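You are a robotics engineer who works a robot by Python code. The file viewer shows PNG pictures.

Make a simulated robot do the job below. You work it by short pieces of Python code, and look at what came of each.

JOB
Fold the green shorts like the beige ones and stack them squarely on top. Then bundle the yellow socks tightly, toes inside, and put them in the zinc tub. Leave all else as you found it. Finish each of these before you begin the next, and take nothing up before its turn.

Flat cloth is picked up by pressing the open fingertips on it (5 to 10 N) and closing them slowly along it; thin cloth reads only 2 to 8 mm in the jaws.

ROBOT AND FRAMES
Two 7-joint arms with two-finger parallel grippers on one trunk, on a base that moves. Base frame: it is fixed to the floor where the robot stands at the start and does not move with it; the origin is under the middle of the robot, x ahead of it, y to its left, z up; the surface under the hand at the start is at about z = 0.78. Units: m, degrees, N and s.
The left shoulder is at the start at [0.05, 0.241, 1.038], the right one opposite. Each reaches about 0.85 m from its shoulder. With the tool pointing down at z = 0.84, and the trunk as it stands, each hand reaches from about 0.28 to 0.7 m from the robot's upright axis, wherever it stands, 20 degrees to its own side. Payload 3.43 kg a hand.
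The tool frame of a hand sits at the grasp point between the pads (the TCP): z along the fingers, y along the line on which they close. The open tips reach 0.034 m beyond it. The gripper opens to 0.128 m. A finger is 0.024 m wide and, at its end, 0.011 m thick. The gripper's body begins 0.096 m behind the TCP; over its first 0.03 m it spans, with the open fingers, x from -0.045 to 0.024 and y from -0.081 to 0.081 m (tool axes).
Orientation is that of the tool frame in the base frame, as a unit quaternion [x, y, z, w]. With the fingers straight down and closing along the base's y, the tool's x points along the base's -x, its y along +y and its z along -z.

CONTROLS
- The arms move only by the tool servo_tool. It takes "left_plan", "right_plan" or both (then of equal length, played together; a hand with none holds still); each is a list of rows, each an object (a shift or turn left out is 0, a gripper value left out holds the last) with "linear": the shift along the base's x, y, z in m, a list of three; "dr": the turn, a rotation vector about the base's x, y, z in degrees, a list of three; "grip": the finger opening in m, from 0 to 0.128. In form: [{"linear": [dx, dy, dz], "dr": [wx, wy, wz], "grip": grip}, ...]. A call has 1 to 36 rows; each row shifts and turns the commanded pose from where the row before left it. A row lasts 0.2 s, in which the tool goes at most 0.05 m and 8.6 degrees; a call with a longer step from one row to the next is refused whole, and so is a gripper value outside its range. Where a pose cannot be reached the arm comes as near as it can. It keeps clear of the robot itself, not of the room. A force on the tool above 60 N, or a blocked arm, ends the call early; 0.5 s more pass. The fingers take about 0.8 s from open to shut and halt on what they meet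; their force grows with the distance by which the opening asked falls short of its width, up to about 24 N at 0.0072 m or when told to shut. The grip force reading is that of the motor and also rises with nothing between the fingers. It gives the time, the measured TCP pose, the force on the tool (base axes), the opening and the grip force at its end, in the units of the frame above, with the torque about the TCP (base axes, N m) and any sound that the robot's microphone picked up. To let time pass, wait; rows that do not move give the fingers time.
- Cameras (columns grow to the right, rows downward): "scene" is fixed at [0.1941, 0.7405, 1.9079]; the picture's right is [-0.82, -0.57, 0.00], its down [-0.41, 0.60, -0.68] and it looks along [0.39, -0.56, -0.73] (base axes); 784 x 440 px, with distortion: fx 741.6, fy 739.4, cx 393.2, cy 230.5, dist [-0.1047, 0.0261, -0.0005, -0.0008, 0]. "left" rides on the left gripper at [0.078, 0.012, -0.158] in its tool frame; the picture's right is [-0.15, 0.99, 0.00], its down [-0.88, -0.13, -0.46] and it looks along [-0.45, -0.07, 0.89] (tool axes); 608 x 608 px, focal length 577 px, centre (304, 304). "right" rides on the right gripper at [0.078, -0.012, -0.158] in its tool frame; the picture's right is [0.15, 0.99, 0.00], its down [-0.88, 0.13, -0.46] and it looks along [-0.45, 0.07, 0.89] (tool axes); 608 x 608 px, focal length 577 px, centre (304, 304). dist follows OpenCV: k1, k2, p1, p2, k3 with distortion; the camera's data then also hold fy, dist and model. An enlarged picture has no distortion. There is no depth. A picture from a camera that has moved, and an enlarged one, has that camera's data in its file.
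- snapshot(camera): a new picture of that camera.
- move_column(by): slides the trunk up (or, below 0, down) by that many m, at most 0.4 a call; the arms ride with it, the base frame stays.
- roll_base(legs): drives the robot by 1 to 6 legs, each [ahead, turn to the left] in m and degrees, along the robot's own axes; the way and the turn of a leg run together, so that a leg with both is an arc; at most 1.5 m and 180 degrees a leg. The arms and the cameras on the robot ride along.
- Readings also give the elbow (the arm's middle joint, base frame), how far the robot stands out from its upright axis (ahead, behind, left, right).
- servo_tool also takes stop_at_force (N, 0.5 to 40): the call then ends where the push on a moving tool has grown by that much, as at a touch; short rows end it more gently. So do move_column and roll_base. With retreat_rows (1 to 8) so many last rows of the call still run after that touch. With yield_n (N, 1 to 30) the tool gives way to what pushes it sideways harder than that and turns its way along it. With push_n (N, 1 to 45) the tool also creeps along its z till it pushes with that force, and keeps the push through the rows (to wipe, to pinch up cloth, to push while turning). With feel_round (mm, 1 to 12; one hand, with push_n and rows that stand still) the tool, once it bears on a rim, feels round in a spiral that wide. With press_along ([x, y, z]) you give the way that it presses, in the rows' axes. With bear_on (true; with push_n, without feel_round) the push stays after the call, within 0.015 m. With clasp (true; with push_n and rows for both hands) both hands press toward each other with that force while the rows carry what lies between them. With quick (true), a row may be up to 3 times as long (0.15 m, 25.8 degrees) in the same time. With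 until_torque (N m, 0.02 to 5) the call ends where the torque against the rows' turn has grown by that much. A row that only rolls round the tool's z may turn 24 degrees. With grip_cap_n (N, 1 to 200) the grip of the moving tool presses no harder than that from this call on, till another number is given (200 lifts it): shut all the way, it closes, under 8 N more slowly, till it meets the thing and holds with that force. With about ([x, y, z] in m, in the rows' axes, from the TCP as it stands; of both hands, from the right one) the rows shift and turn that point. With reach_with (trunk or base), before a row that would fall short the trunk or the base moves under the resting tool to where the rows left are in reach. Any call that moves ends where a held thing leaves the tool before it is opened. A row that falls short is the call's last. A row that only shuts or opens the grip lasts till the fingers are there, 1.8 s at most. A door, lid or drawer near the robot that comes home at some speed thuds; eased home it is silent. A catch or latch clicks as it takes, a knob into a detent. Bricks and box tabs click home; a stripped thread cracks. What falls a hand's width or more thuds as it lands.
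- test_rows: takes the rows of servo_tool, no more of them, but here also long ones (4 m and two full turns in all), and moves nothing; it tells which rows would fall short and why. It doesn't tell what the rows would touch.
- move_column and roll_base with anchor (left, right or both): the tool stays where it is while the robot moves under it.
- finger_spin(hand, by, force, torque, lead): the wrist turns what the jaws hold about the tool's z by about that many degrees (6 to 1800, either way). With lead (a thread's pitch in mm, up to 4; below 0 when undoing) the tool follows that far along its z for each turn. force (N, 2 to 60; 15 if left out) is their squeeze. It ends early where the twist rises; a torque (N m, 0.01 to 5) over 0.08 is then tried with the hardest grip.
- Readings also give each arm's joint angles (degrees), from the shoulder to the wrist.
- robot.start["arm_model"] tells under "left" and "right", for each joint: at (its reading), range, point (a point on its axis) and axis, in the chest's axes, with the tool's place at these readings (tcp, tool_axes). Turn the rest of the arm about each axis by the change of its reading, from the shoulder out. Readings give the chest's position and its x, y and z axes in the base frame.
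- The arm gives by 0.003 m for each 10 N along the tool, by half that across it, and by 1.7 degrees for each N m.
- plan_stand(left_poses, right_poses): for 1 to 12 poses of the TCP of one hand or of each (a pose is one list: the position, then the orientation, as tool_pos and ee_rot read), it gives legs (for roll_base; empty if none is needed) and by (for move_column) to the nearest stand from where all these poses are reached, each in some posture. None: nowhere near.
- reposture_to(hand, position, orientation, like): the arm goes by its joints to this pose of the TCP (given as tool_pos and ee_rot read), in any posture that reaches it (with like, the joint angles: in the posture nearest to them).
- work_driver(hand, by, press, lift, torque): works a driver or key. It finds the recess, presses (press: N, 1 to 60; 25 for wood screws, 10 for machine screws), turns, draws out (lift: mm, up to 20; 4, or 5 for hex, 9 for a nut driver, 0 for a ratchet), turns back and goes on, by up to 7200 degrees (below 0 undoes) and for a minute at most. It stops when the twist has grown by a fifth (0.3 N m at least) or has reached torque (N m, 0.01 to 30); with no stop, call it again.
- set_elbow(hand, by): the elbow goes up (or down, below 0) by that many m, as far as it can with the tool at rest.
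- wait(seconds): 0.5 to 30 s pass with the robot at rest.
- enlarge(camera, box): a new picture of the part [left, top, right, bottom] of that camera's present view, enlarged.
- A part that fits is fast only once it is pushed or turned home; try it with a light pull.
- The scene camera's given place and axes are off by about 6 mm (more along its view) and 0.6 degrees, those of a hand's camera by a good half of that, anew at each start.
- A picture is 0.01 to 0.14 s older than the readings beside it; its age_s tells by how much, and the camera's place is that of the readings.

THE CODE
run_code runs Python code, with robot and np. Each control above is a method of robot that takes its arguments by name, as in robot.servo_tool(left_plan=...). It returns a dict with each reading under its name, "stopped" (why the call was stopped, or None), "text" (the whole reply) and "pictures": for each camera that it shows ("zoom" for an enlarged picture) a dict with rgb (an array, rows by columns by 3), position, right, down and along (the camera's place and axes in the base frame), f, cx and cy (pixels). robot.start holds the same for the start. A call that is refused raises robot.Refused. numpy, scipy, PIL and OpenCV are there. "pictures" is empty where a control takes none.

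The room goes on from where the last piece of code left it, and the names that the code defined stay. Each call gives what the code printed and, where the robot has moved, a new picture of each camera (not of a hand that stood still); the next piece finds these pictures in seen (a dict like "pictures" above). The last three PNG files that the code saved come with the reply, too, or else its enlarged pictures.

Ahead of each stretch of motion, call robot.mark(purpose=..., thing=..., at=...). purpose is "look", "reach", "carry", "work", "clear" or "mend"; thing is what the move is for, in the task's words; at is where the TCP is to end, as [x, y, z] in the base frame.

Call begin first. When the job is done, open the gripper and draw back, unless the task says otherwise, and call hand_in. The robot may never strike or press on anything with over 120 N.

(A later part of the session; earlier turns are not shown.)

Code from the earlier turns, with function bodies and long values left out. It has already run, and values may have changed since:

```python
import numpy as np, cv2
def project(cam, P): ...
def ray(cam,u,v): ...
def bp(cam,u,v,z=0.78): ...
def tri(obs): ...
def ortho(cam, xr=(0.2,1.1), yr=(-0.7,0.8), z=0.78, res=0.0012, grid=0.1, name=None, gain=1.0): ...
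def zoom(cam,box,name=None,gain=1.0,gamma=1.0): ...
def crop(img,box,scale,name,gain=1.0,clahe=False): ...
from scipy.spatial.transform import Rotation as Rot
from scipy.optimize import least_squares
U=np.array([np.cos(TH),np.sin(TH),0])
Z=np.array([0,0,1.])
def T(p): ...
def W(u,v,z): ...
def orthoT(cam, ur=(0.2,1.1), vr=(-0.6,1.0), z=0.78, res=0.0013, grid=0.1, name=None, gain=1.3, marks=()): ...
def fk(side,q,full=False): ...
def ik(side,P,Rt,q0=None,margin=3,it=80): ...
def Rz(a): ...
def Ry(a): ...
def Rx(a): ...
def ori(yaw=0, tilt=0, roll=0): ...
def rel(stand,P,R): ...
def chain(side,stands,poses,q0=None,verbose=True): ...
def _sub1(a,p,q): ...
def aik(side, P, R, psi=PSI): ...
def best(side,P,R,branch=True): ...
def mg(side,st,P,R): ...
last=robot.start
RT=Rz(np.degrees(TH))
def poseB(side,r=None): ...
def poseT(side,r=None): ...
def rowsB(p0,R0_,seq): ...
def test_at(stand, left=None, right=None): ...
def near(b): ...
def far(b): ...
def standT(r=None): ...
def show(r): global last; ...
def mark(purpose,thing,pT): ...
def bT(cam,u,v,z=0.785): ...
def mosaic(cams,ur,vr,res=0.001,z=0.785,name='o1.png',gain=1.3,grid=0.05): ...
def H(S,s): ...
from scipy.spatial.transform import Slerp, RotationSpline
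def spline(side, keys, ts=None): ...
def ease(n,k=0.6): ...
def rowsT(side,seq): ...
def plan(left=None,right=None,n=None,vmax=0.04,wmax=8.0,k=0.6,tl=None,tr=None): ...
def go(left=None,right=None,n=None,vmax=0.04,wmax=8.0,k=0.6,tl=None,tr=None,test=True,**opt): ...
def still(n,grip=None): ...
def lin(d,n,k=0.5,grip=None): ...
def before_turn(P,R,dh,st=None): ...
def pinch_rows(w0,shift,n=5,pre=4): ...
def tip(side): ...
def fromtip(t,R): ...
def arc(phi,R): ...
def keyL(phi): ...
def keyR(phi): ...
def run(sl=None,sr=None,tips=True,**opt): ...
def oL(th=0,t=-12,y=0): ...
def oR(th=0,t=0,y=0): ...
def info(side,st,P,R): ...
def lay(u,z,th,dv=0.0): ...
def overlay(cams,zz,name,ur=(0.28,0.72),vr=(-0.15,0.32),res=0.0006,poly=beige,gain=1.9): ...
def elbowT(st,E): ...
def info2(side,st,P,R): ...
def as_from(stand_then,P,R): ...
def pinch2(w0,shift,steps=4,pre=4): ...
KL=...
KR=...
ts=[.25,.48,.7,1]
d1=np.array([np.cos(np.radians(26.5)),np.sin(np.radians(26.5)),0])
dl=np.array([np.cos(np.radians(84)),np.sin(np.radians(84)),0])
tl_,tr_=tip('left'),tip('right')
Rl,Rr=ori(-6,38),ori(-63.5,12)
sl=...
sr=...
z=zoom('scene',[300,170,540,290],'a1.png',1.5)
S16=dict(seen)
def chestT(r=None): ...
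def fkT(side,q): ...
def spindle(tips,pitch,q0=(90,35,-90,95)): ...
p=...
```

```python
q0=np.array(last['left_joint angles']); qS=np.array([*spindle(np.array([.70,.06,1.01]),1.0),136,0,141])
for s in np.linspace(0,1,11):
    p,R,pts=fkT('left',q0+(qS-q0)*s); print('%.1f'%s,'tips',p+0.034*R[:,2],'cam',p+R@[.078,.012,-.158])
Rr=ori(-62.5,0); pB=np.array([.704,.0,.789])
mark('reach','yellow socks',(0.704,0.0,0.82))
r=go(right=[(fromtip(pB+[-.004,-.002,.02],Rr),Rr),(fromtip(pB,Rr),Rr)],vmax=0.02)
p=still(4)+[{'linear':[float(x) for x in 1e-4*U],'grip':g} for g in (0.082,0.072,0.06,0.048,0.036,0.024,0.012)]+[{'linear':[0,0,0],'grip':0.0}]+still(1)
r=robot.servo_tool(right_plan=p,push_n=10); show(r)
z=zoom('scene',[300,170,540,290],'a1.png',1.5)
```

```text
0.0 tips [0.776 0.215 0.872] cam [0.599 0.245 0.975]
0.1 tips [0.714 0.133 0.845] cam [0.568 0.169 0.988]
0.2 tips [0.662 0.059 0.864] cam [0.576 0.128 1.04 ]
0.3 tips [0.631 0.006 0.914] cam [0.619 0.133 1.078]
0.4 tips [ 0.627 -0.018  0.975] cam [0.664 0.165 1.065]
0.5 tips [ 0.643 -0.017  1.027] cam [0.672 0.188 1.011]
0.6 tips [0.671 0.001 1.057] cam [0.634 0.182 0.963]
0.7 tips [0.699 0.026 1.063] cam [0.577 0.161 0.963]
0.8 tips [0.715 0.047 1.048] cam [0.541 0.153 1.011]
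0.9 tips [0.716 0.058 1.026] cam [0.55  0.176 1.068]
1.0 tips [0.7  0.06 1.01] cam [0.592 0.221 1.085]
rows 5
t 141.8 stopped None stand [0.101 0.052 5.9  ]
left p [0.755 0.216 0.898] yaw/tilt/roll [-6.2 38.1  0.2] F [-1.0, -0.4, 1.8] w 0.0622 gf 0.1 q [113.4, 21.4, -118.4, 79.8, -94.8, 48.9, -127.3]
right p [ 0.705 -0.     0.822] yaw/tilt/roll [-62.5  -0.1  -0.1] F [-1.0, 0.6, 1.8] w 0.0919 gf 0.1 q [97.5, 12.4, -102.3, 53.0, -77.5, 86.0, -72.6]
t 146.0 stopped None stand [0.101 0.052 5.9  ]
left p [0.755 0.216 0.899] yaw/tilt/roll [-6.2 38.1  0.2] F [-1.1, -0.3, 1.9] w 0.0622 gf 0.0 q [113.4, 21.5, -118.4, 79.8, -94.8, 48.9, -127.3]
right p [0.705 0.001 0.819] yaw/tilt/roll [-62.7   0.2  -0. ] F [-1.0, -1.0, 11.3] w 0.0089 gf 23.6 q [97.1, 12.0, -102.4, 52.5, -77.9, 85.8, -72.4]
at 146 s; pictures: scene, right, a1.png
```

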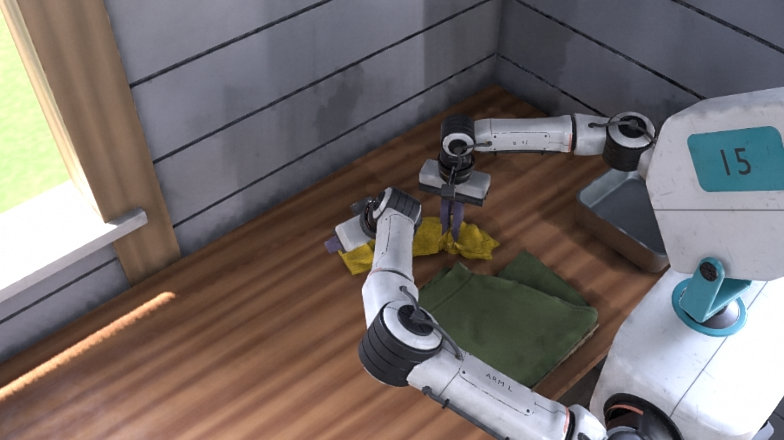

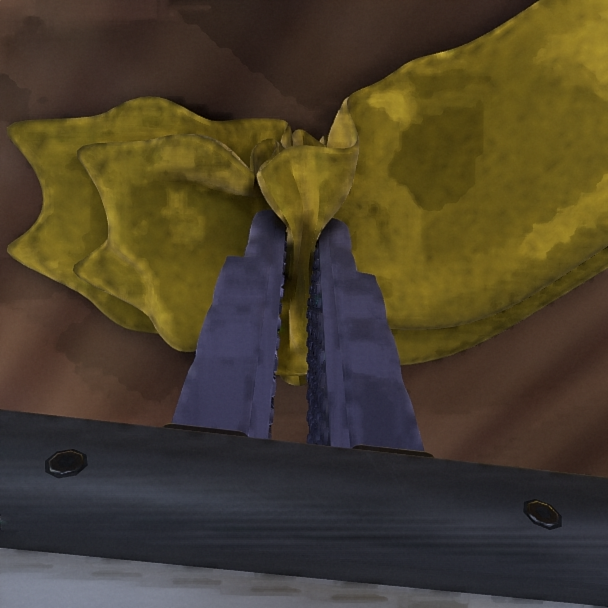

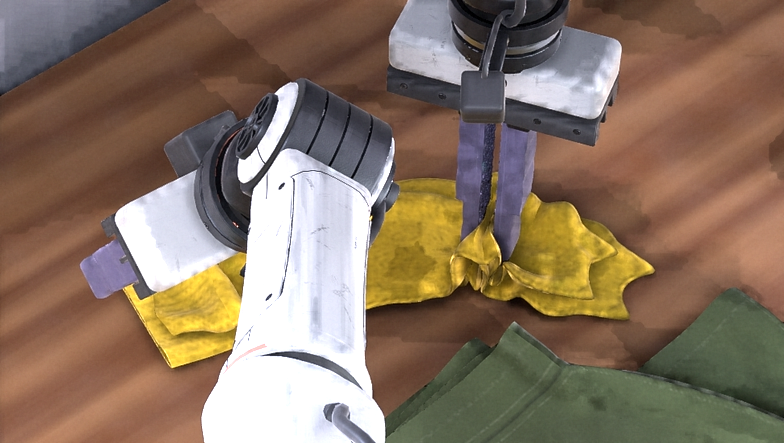

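```python
pS,RS,_=fkT('left',qS); aS=RS[:,2].copy(); aS[2]=0; aS/=np.linalg.norm(aS); mS=np.cross(Z,aS); tipS=pS+0.034*RS[:,2]
yawS=np.degrees(np.arctan2(aS[1],aS[0])); print(aS,mS,tipS,yawS)
qP=np.array([qS[0]+2,qS[1]+3,qS[2],qS[3]-8,-95,8,-127]); pP,RP,_=fkT('left',qP); print('pre tips',pP+0.034*RP[:,2],RP[:,2])
Rw=ori(yawS,0,42); wait_=tipS+0.075*aS+0.065*mS; wait_[2]=1.125; print(wait_)
mark('work','yellow socks',tuple(tipS+[0,0,.06]))
tr_=tip('right')
pl,rl=poseT('left')
Rm=Slerp([0,1],Rot.from_matrix([rl,RP]))(0.35).as_matrix()
kw=plan([(np.array([.755,.225,.95]),Rm,0.06),(pP,RP,0.06)],[(fromtip(tr_+[.015,.005,.10],ori(-61,0,8)),ori(-61,0,8)),(fromtip([.76,.02,1.03],ori(-57,0,27)),ori(-57,0,27)),(fromtip(wait_,Rw),Rw)],tl=[.45,1],tr=[.3,.7,1],vmax=0.035,k=0.8)
t=robot.test_rows(**kw); print(len(kw['left_plan']),t['text'])
if t['text'].startswith('every row'):
    r=robot.servo_tool(**kw); show(r)
    z=zoom('scene',[330,60,640,300],'a1.png',1.5)
```

```text
[ 0.587 -0.81   0.   ] [ 0.81   0.587 -0.   ] [0.699 0.06  1.011] -54.0625212108436
pre tips [0.766 0.148 0.984] [ 0.724 -0.679 -0.12 ]
[0.796 0.037 1.125]
15 every row is in reach
t 149.4 stopped None stand [0.101 0.052 5.9  ]
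left p [0.743 0.17  0.988] yaw/tilt/roll [ 41.6  36.9 -81.3] F [2.4, 0.2, 3.2] w 0.0622 gf 0.1 q [94.5, 43.5, -100.5, 92.9, -83.1, -0.7, -131.1]
right p [0.778 0.024 1.143] yaw/tilt/roll [-53.9   0.3  42. ] F [-0.5, -0.2, -1.7] w 0.0084 gf 22.8 q [117.9, 19.0, -85.5, 52.2, -81.3, 74.8, -83.5]
at 150 s; pictures: scene, right, left, a1.png
```

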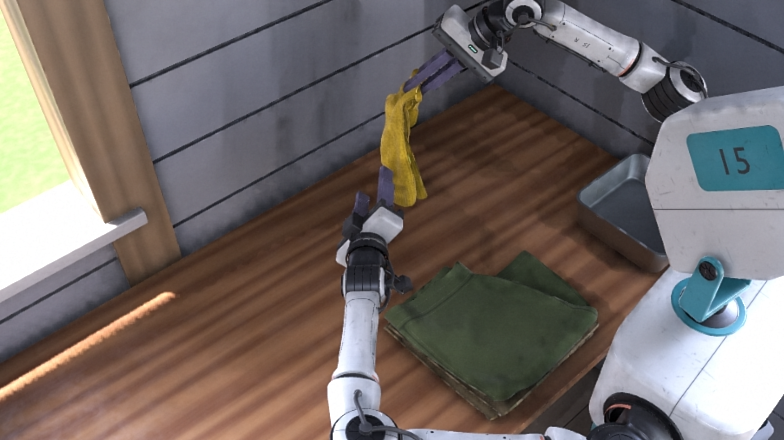

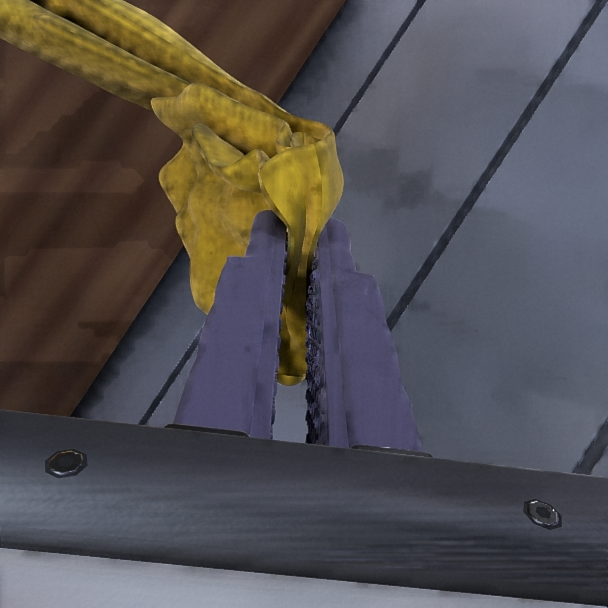

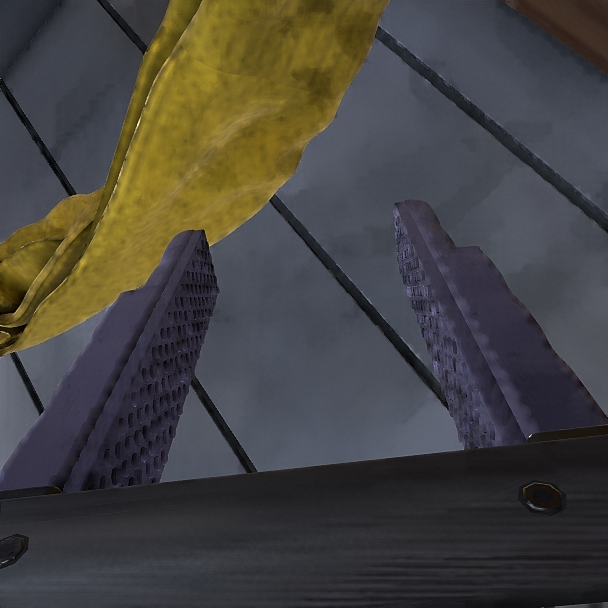

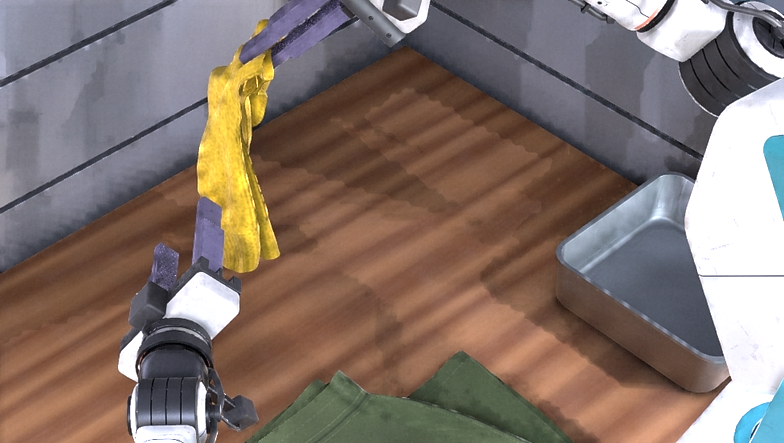

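```python
def repost(q,side='left'):
    p,R,_=fkT(side,q)
    r=robot.reposture_to(hand=side,position=[float(x) for x in RT@p],orientation=[float(x) for x in Rot.from_matrix(RT@R).as_quat()],like=[float(x) for x in q])
    show(r); return r
mark('reach','yellow socks',tuple(pS))
r=repost(qS); print(r['text'][:1200])
z=zoom('scene',[330,60,640,300],'a1.png',1.5)
```

```text
t 155.9 stopped None stand [0.101 0.052 5.9  ]
left p [0.68  0.088 1.01 ] yaw/tilt/roll [-140.6  -75.8   93.8] F [2.6, 0.9, 3.6] w 0.0622 gf 0.0 q [80.8, 40.9, -84.3, 100.8, 163.3, -0.3, 113.8]
right p [0.778 0.024 1.143] yaw/tilt/roll [-53.8   0.2  41.9] F [0.3, -0.6, -1.5] w 0.0084 gf 22.7 q [117.8, 19.2, -85.7, 52.8, -81.2, 74.5, -83.2]
t: 155.9
left_tool_pos: [0.6803, -0.0855, 1.0097]
left_ee_rot: [0.623, -0.322, 0.534, 0.472]
left_force: [2.6, 0.9, 3.6]
left_wrist_torque: [0.85, 0.57, -0.38]
left_width: 0.0622
left_finger_force: 0.0
left_joint angles: [80.8, 40.9, -84.3, 100.8, 163.3, -0.3, 113.8]
left_elbow: [0.466, 0.406, 1.004]
right_tool_pos: [0.7591, -0.1715, 1.1431]
right_ee_rot: [0.524, 0.773, 0.295, 0.202]
right_force: [0.3, -0.6, -1.5]
right_wrist_torque: [0.03, -0.01, 0.04]
right_width: 0.0084
right_finger_force: 22.7
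right_joint angles: [117.8, 19.2, -85.7, 52.8, -81.2, 74.5, -83.2]
right_elbow: [0.3691, -0.341, 1.182]
trunk travel left (down, up): [-0.21, 0.191]
robot x, y, heading: [0.1108, 0.0254, -8.6]
stands out: [0.71, 0.28, 0.49, 0.39]
chest position: [0.1087, 0.0275, 1.0412]
chest axes: [[0.9881, -0.1539, -0.0001], [0.1539, 0.9881, 0.0], [0.0, 0.0, 1.0]]
at 156 s; pictures: scene, left, a1.png
```

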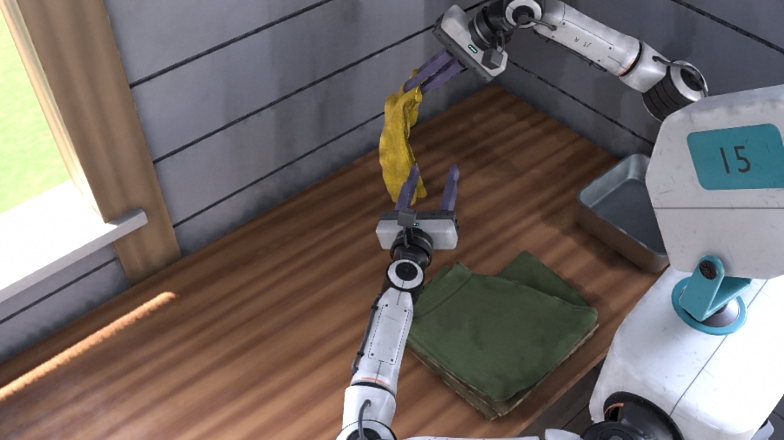

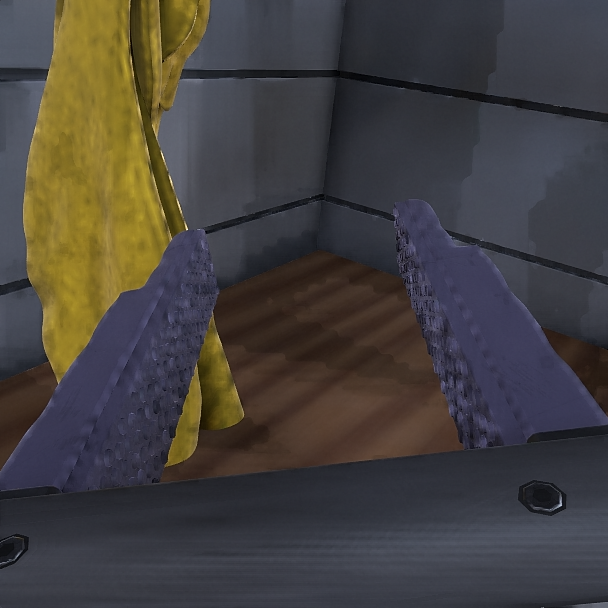

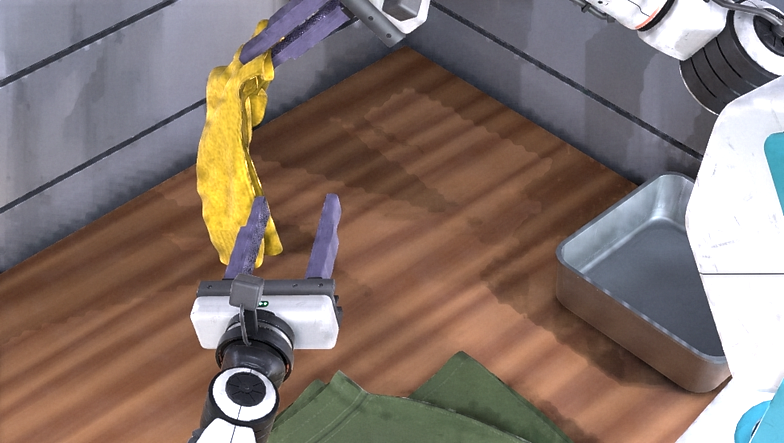

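```python
S17=dict(seen); S17['right']=robot.snapshot(camera='right')['pictures']['right']
za=zoom('scene',[365,55,465,145],'a1.png',1.5)
zr=zoom('right',[120,50,400,330],'a2.png',1.5)
zl=zoom('left',[60,0,260,200],'a3.png',1.7)
pS,RS=poseT('left'); tipS=pS+0.034*RS[:,2]
def SP(p): d=np.array(p)-tipS; return np.array([d@aS,d@mS,d[2]])
print('right tip in spindle axes (a,m,z)',SP(tip('right')))
for o in ([(S17['left'],167,110),(S17['right'],152,103)],[(S17['left'],167,110),(S17['right'],161,175)],[(S17['left'],167,110),(z,259,128)],[(S17['left'],243,418),(z,283,252)],[(S17['left'],195,455),(z,262,268)]):
    p,e=tri(o); print(SP(T(p)),e)
```

```text
right tip in spindle axes (a,m,z) [0.075 0.063 0.109]
[0.037 0.051 0.038] [array([16.6, 10.2]), array([18.7, -0. ])]
[0.067 0.058 0.033] [array([13.3,  8.3]), array([15.4, -0.4])]
[0.057 0.056 0.038] [array([12.6,  0.6]), array([-5.1,  0. ])]
[ 0.026  0.018 -0.095] [array([4.7, 3.6]), array([-2.1, -1.8])]
[-0.021  0.032 -0.078] [array([8.2, 2.7]), array([-3.1, -1.2])]
at 156 s; pictures: a1.png, a2.png, a3.png
```

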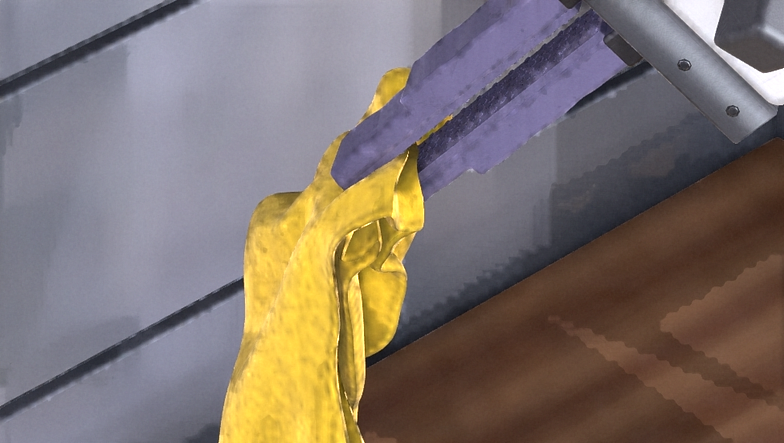

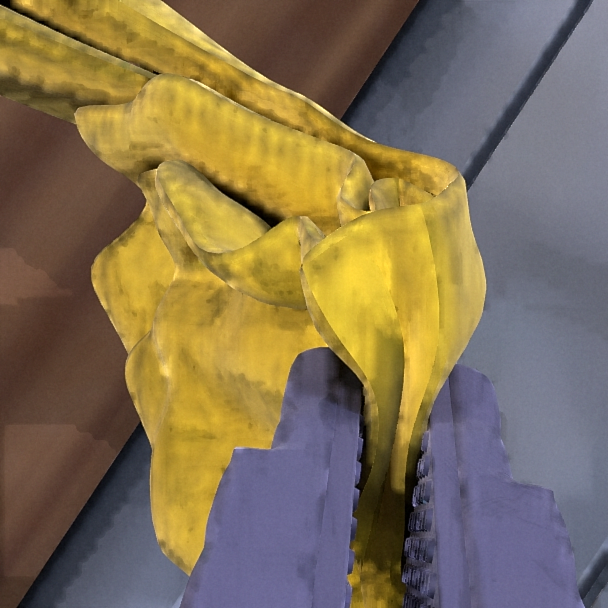

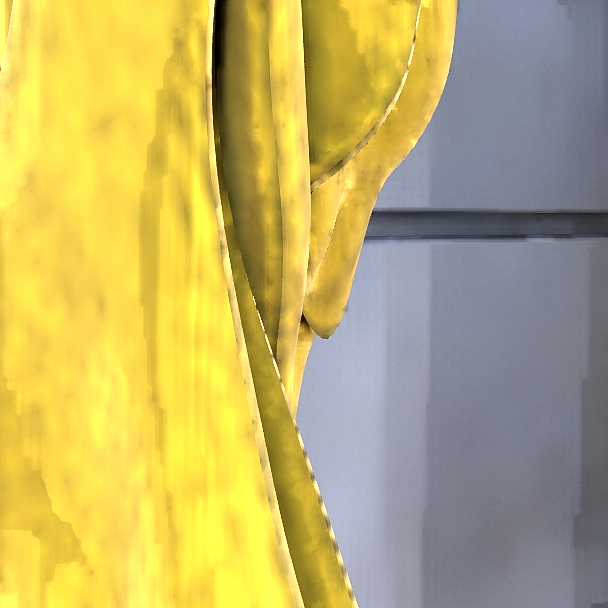

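```python
def PS(a,m,z): return tipS+a*aS+m*mS+z*Z
def kR(a,m,z,roll,g=None): R=ori(yawS,0,roll); return (fromtip(PS(a,m,z),R),R,g)
mark('work','yellow socks',tuple(PS(-.02,-.01,.08)))
r=go(right=[kR(.04,.085,.112,41),kR(-.017,.078,.112,37),kR(-.02,.04,.11,31),kR(-.02,.002,.102,25)],vmax=0.022)
za=zoom('scene',[355,75,505,215],'a1.png',1.5)
```

```text
rows 12
t 158.8 stopped None stand [0.101 0.052 5.9  ]
left p [0.68  0.088 1.01 ] yaw/tilt/roll [-140.7  -76.2   93.6] F [2.4, -0.3, 4.7] w 0.0622 gf 0.0 q [80.8, 40.9, -84.4, 100.8, 163.2, -0.3, 113.7]
right p [0.679 0.069 1.141] yaw/tilt/roll [-54.2  -0.2  24.9] F [1.7, 1.2, 0.3] w 0.0084 gf 22.6 q [123.2, 10.7, -85.6, 53.0, -75.7, 93.3, -73.2]
at 159 s; pictures: scene, right, a1.png
```

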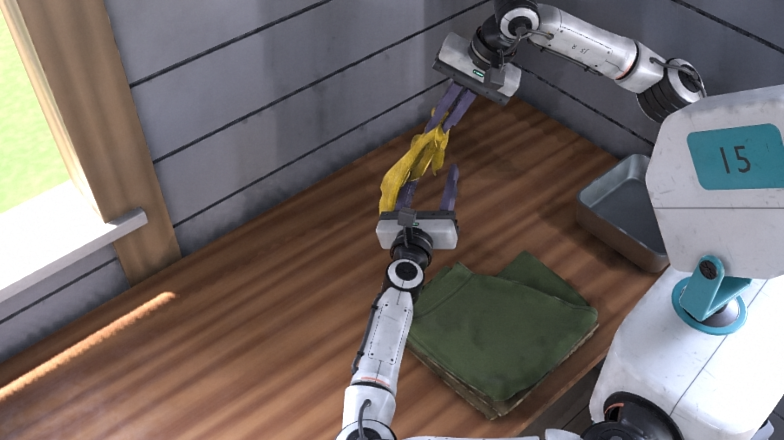

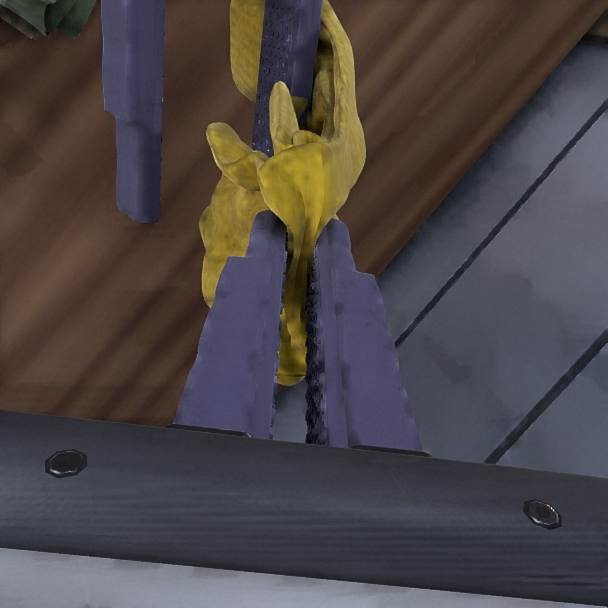

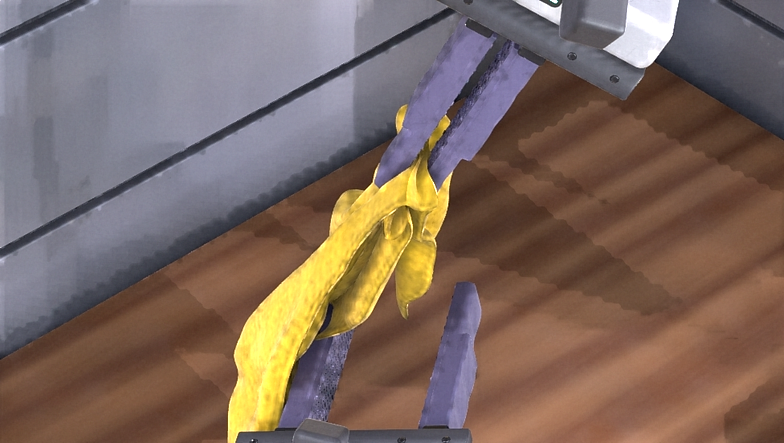

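```python
S18=dict(seen); S18['left']=robot.snapshot(camera='left')['pictures']['left']
crop(S18['left']['rgb'],(0,0,608,608),1.3,'a1.png',1.6)
zr=zoom('right',[90,0,420,330],'a2.png',1.5)
```

```text
at 160 s; pictures: a1.png, a2.png
```

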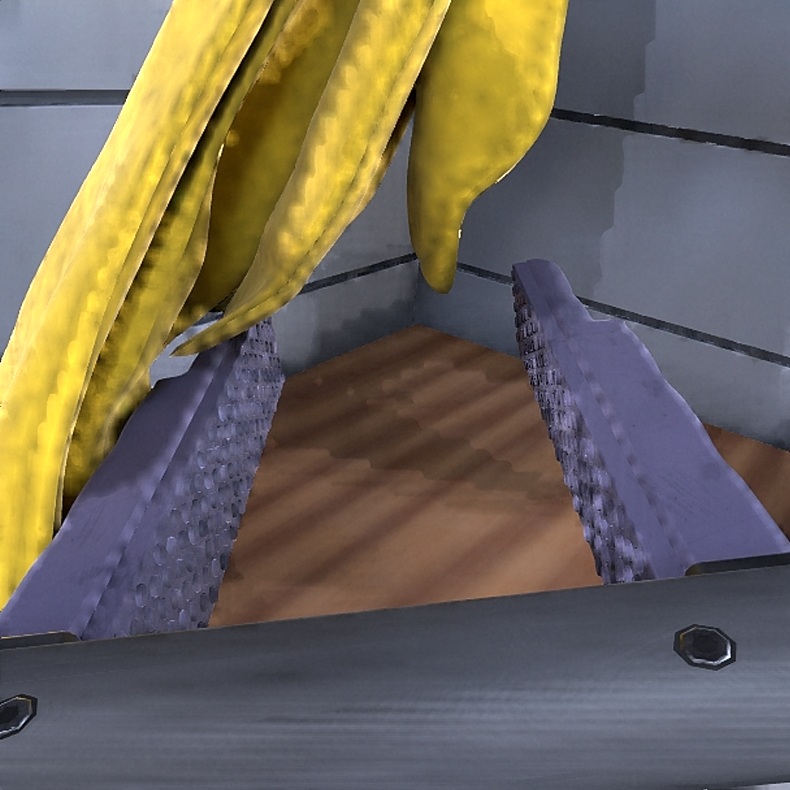

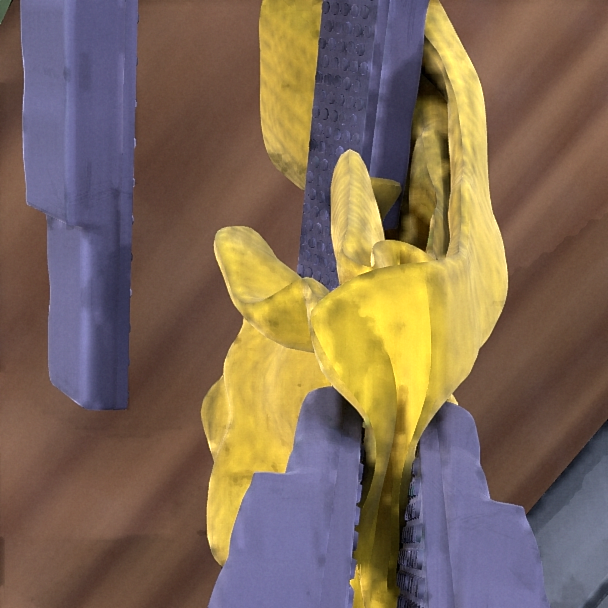

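```python
r=go(right=[kR(-.02,-.004,.12,25),kR(-.02,-.012,.122,25),kR(-.02,-.008,.095,24),kR(-.02,-.002,.075,23)],n=9,k=0.4)
S18['left']=robot.snapshot(camera='left')['pictures']['left']
crop(S18['left']['rgb'],(0,0,608,608),1.3,'a1.png',1.6)
```

```text
rows 9
t 161.9 stopped None stand [0.101 0.052 5.9  ]
left p [0.68  0.088 1.01 ] yaw/tilt/roll [-140.7  -76.2   93.6] F [1.9, -0.8, 4.4] w 0.0622 gf 0.0 q [80.8, 40.9, -84.4, 100.8, 163.2, -0.3, 113.7]
right p [0.676 0.068 1.114] yaw/tilt/roll [-54.    0.   23.2] F [-0.4, 0.8, 1.4] w 0.0084 gf 22.6 q [121.1, 12.4, -86.2, 57.6, -76.3, 92.6, -71.2]
at 162 s; pictures: scene, right, a1.png
```

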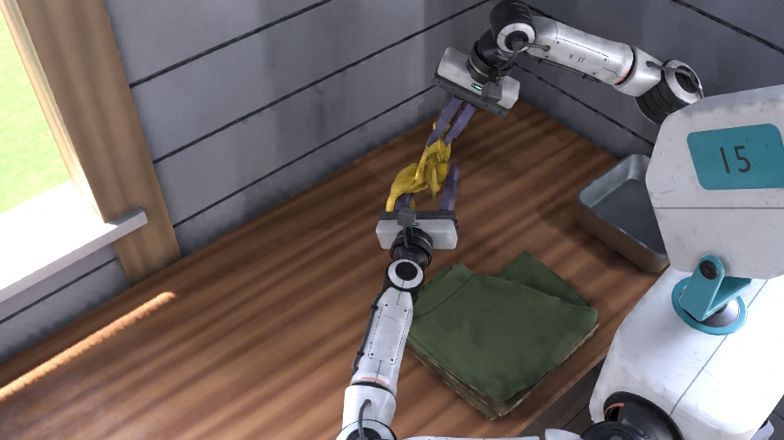

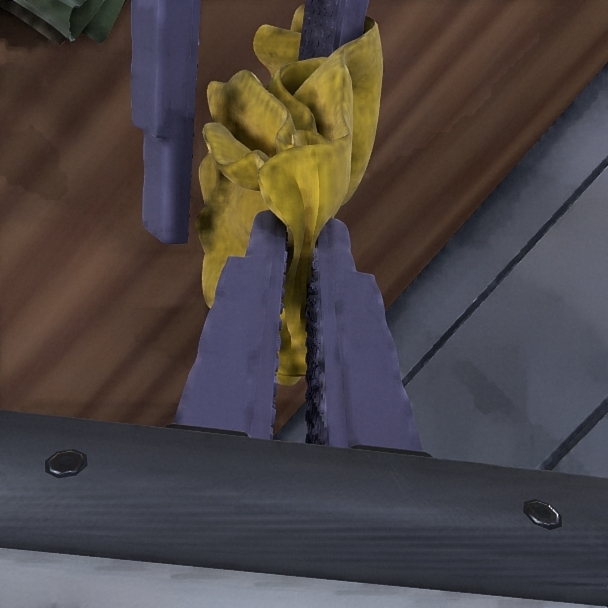

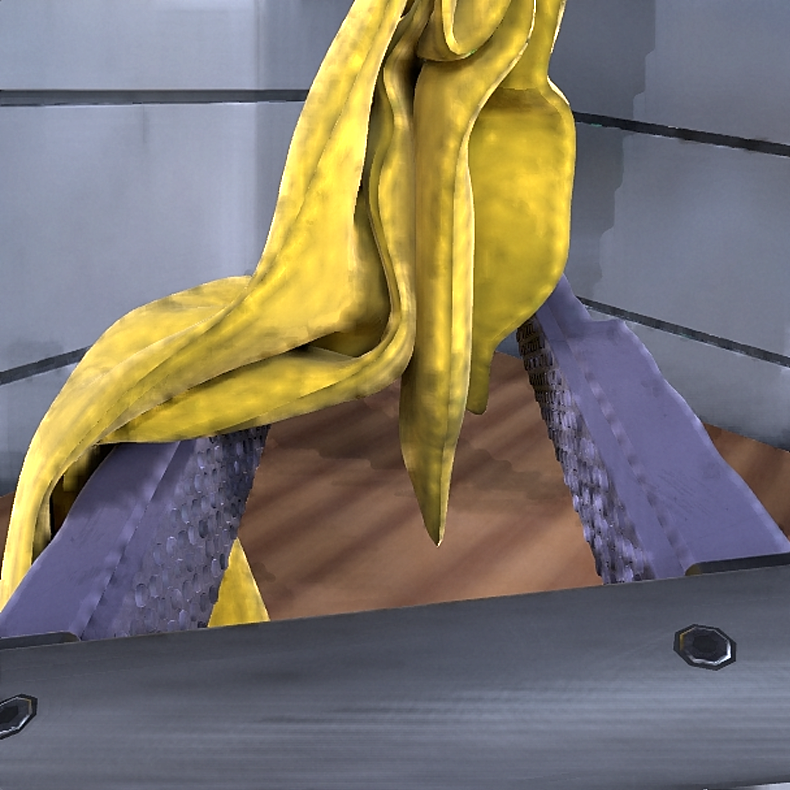

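```python
pl,rl=poseT('left')
def spinR(R,deg): return Rot.from_rotvec(R[:,2]*np.radians(deg)).as_matrix()@R
r=go(left=[(pl,spinR(rl,-28))],right=[kR(-.02,-.004,.056,23)],n=5,k=0.5)
```

```text
rows 5
t 163.7 stopped None stand [0.101 0.052 5.9  ]
left p [0.68  0.087 1.01 ] yaw/tilt/roll [-142.4  -48.1   91.8] F [0.1, -0.4, 2.6] w 0.0593 gf 0.2 q [80.3, 40.8, -83.9, 101.2, 165.0, 0.6, 139.6]
right p [0.675 0.066 1.096] yaw/tilt/roll [-54.1   0.   23.1] F [0.2, 0.4, -0.1] w 0.0084 gf 22.3 q [119.6, 14.6, -86.6, 62.4, -77.0, 90.7, -69.1]
at 164 s; pictures: scene, right, left
```

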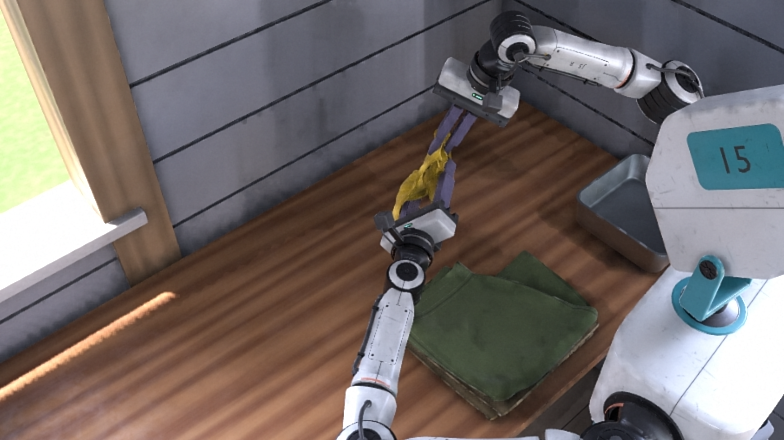

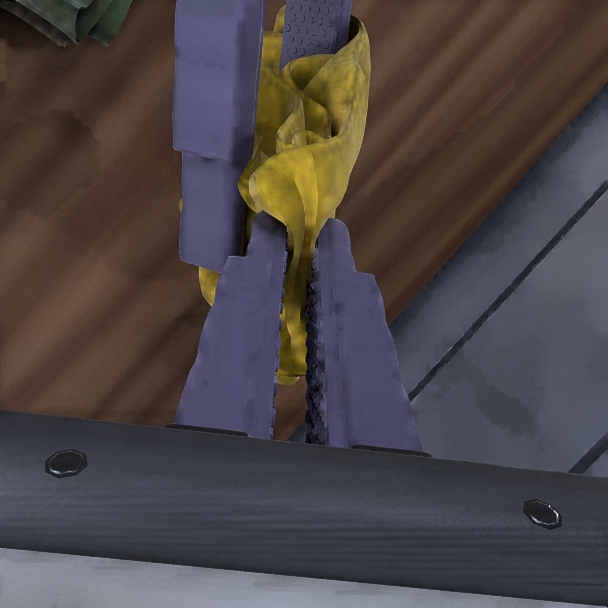

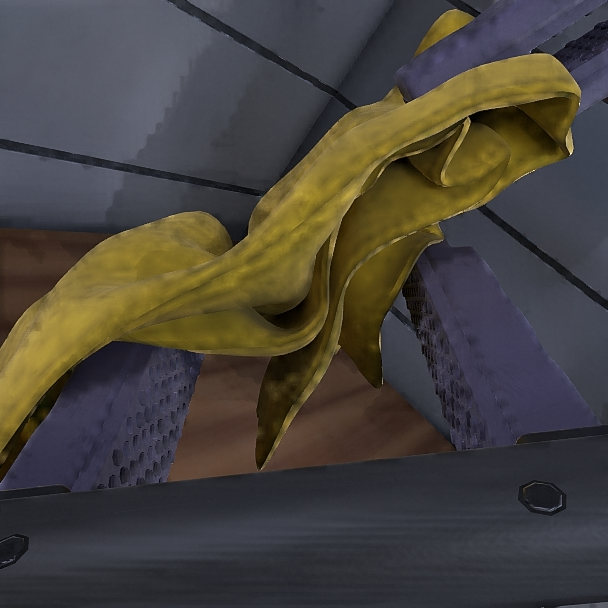

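```python
r=robot.servo_tool(left_plan=[{'linear':[0,0,0],'grip':g} for g in (0.045,0.03,0.018)]); show(r)
crop(robot.snapshot(camera='left')['pictures']['left']['rgb'],(0,0,608,608),1.3,'a1.png',1.6)
```

```text
t 166.0 stopped None stand [0.101 0.052 5.9  ]
left p [0.68  0.087 1.01 ] yaw/tilt/roll [-142.3  -48.2   91.9] F [-0.1, -0.7, 3.7] w 0.017 gf 1.4 q [80.2, 40.8, -83.8, 101.2, 165.0, 0.5, 139.4]
right p [0.675 0.066 1.095] yaw/tilt/roll [-54.    0.   23.2] F [0.7, 0.5, -1.2] w 0.0084 gf 22.6 q [119.6, 14.6, -86.6, 62.4, -77.0, 90.6, -69.1]
at 166 s; pictures: scene, left, a1.png
```

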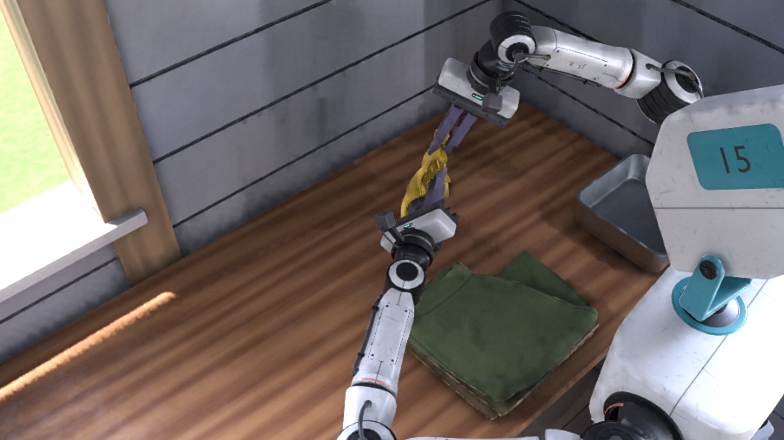

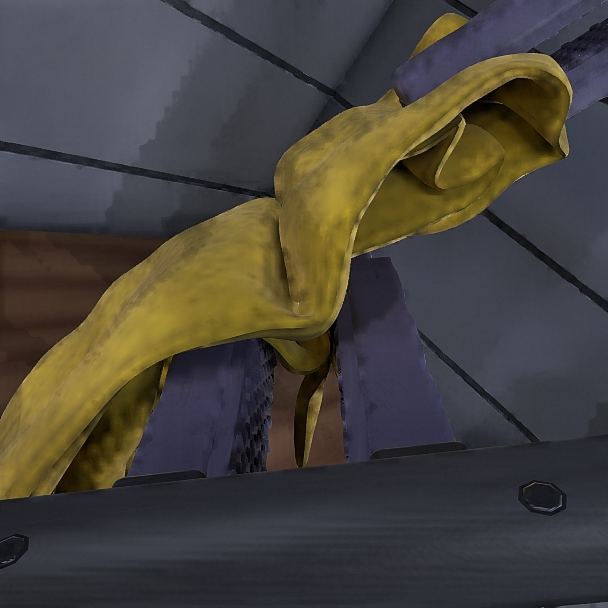

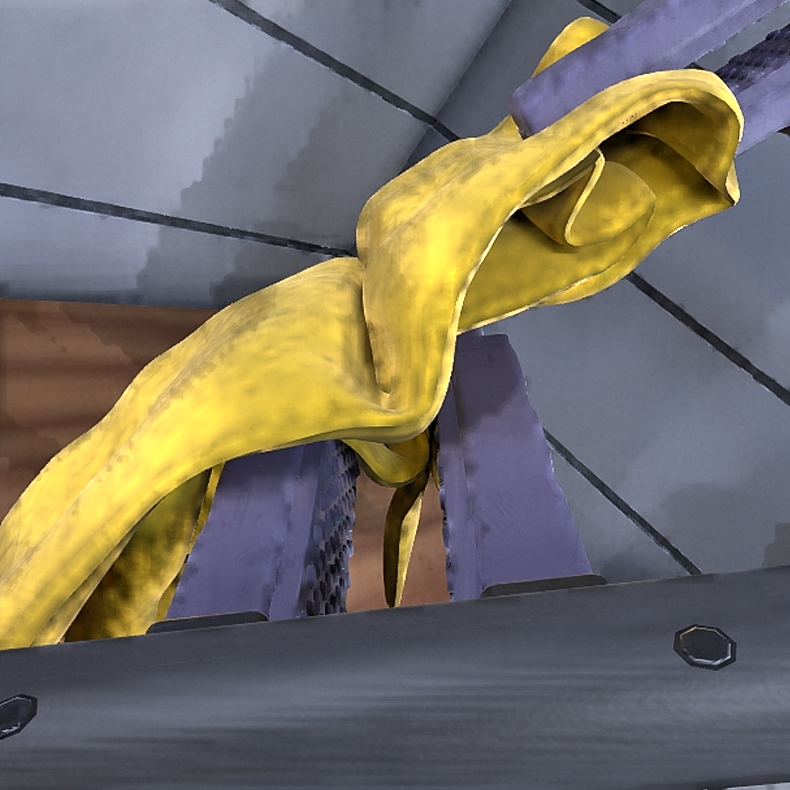

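```python
pl,rl=poseT('left')
r=go(left=[(pl,spinR(rl,-22))],right=[kR(-.02,.010,.058,23)],n=4,k=0.5)
crop(robot.snapshot(camera='left')['pictures']['left']['rgb'],(100,150,500,500),2,'a1.png',1.7)
```

```text
rows 4
t 170.8 stopped None stand [0.101 0.052 5.9  ]
left p [0.68  0.087 1.011] yaw/tilt/roll [-143.3  -26.3   91.6] F [0.4, -0.1, 6.1] w 0.0173 gf 2.6 q [79.9, 40.8, -83.4, 101.0, 165.0, 0.0, 161.2]
right p [0.686 0.074 1.098] yaw/tilt/roll [-54.  -0.  23.] F [0.5, 0.2, -1.7] w 0.0084 gf 22.2 q [119.3, 11.4, -86.7, 56.8, -77.3, 90.9, -71.6]
at 171 s; pictures: scene, right, left, a1.png
```

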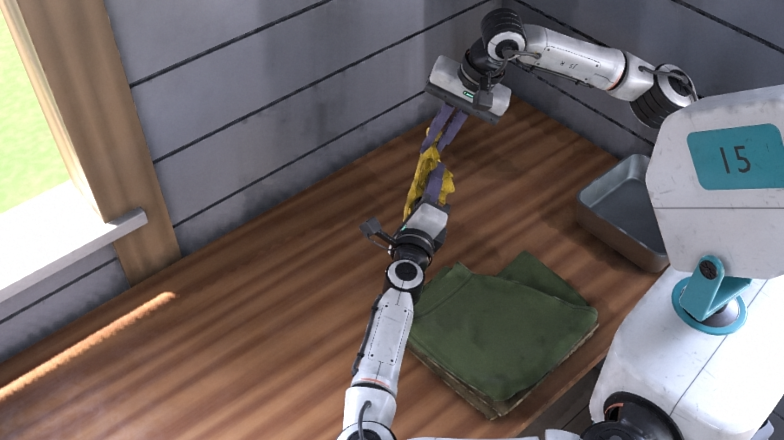

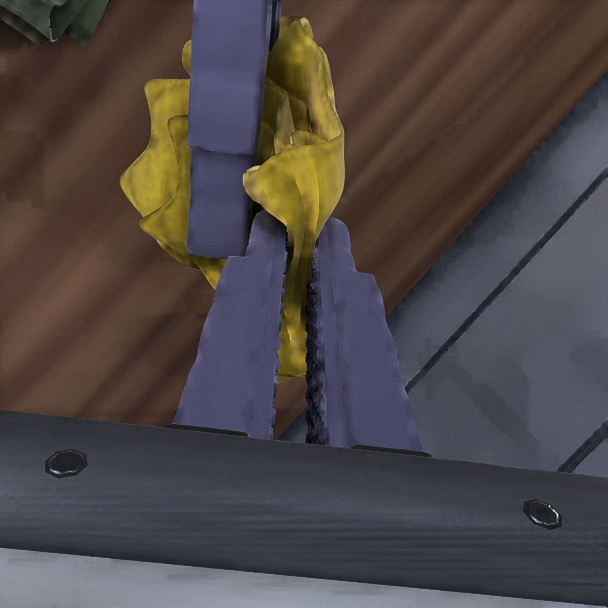

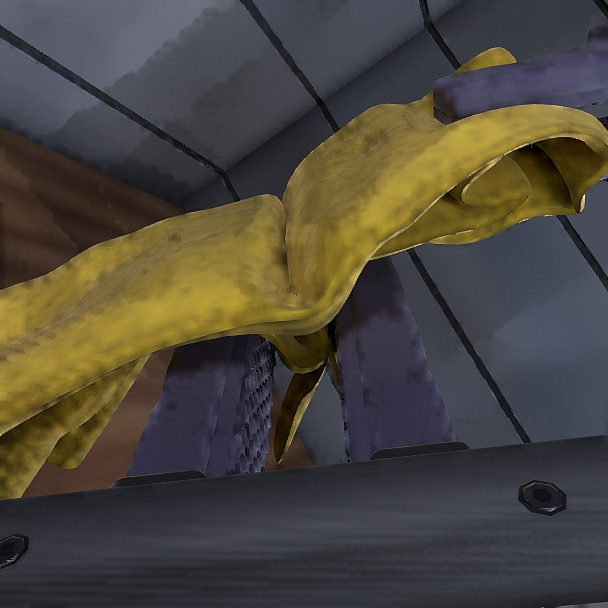

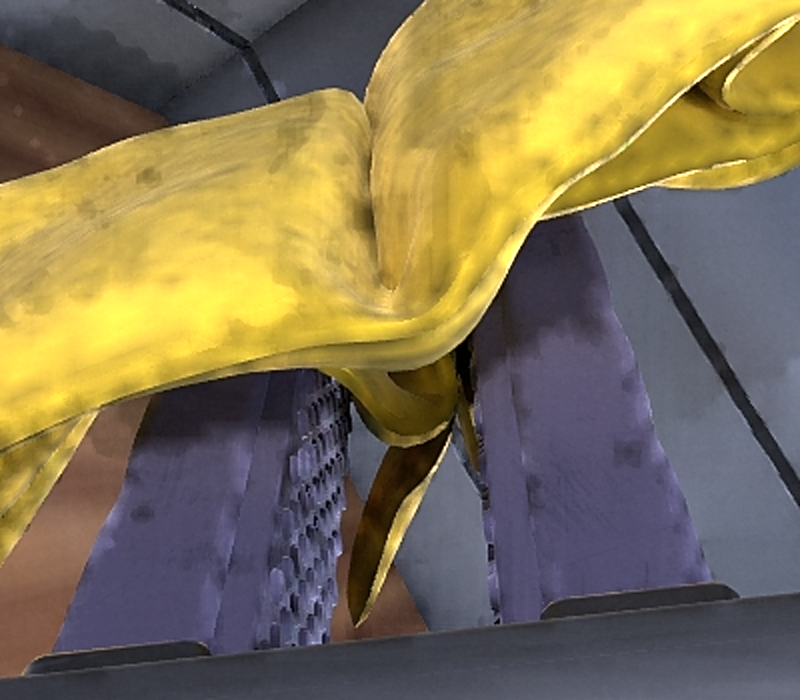

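```python
pl,rl=poseT('left')
sl=[(pl,rl,g) for g in (0.028,0.04,None,None,None)]
sr=[kR(-.02,.010+.002*i,.058+.0024*i,23) for i in (0.5,1.5,3,4.3,5)]
r=run(sl,sr,tips=False)
crop(robot.snapshot(camera='left')['pictures']['left']['rgb'],(100,100,500,500),2,'a1.png',1.7)
```

```text
t 172.8 stopped None stand [0.101 0.052 5.9  ]
left p [0.68  0.088 1.01 ] yaw/tilt/roll [-143.6  -26.2   91.1] F [0.3, 0.0, 3.2] w 0.0403 gf 0.1 q [80.7, 40.9, -84.3, 101.0, 165.0, 0.1, 161.8]
right p [0.694 0.081 1.11 ] yaw/tilt/roll [-54.  -0.  23.] F [-0.5, -0.8, -1.3] w 0.0084 gf 21.7 q [120.1, 7.8, -86.5, 49.7, -77.2, 92.3, -74.8]
at 173 s; pictures: scene, right, left, a1.png
```

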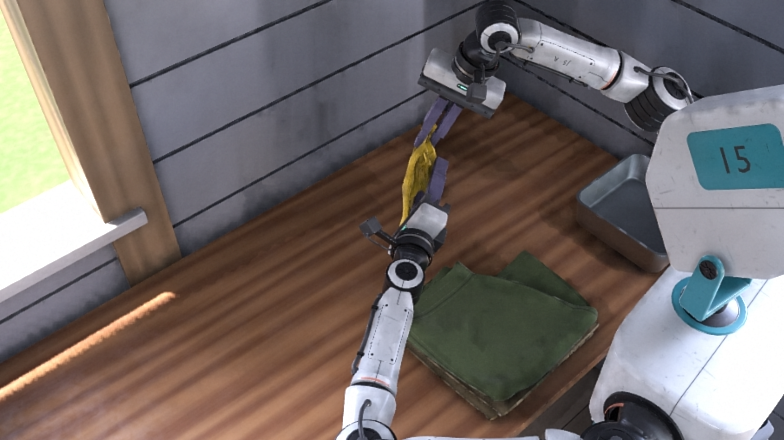

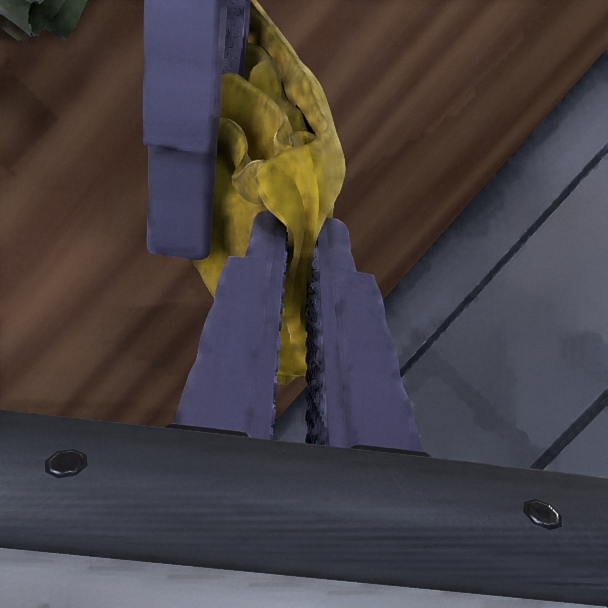

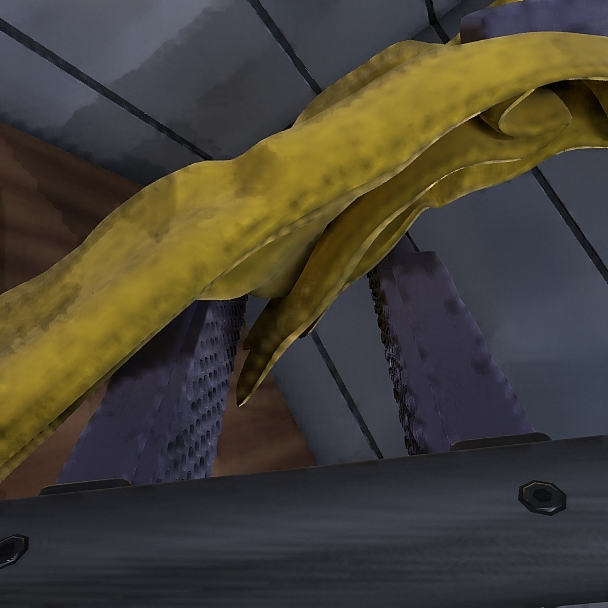

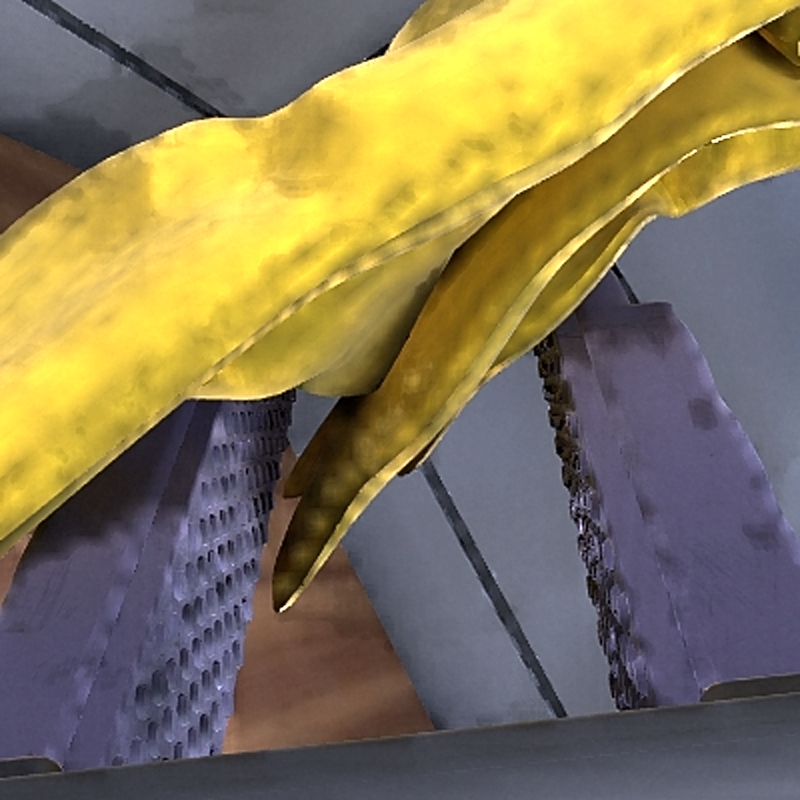

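```python
pl,rl=poseT('left'); y_=rl[:,1]
sl=[(pl-y_*s,rl,g) for s,g in ((.003,.03),(.006,.02),(.008,0.0),(.008,None),(.008,None),(.008,None))]
sr=[kR(-.02,.020,.070-d,23) for d in (.002,.004,.006,.006,.006,.006)]
r=run(sl,sr,tips=False)
crop(robot.snapshot(camera='left')['pictures']['left']['rgb'],(100,100,500,500),2,'a1.png',1.7)
```

```text
t 175.4 stopped None stand [0.101 0.052 5.9  ]
left p [0.683 0.089 1.003] yaw/tilt/roll [-143.6  -26.2   91.1] F [1.2, -0.6, 5.4] w 0.0082 gf 24.3 q [78.9, 40.6, -83.1, 100.1, 164.3, -0.8, 161.2]
right p [0.694 0.08  1.103] yaw/tilt/roll [-54.  -0.  23.] F [0.0, 0.2, -0.6] w 0.0084 gf 22.9 q [119.4, 8.7, -86.7, 51.5, -77.4, 91.5, -74.0]
at 176 s; pictures: scene, right, left, a1.png
```

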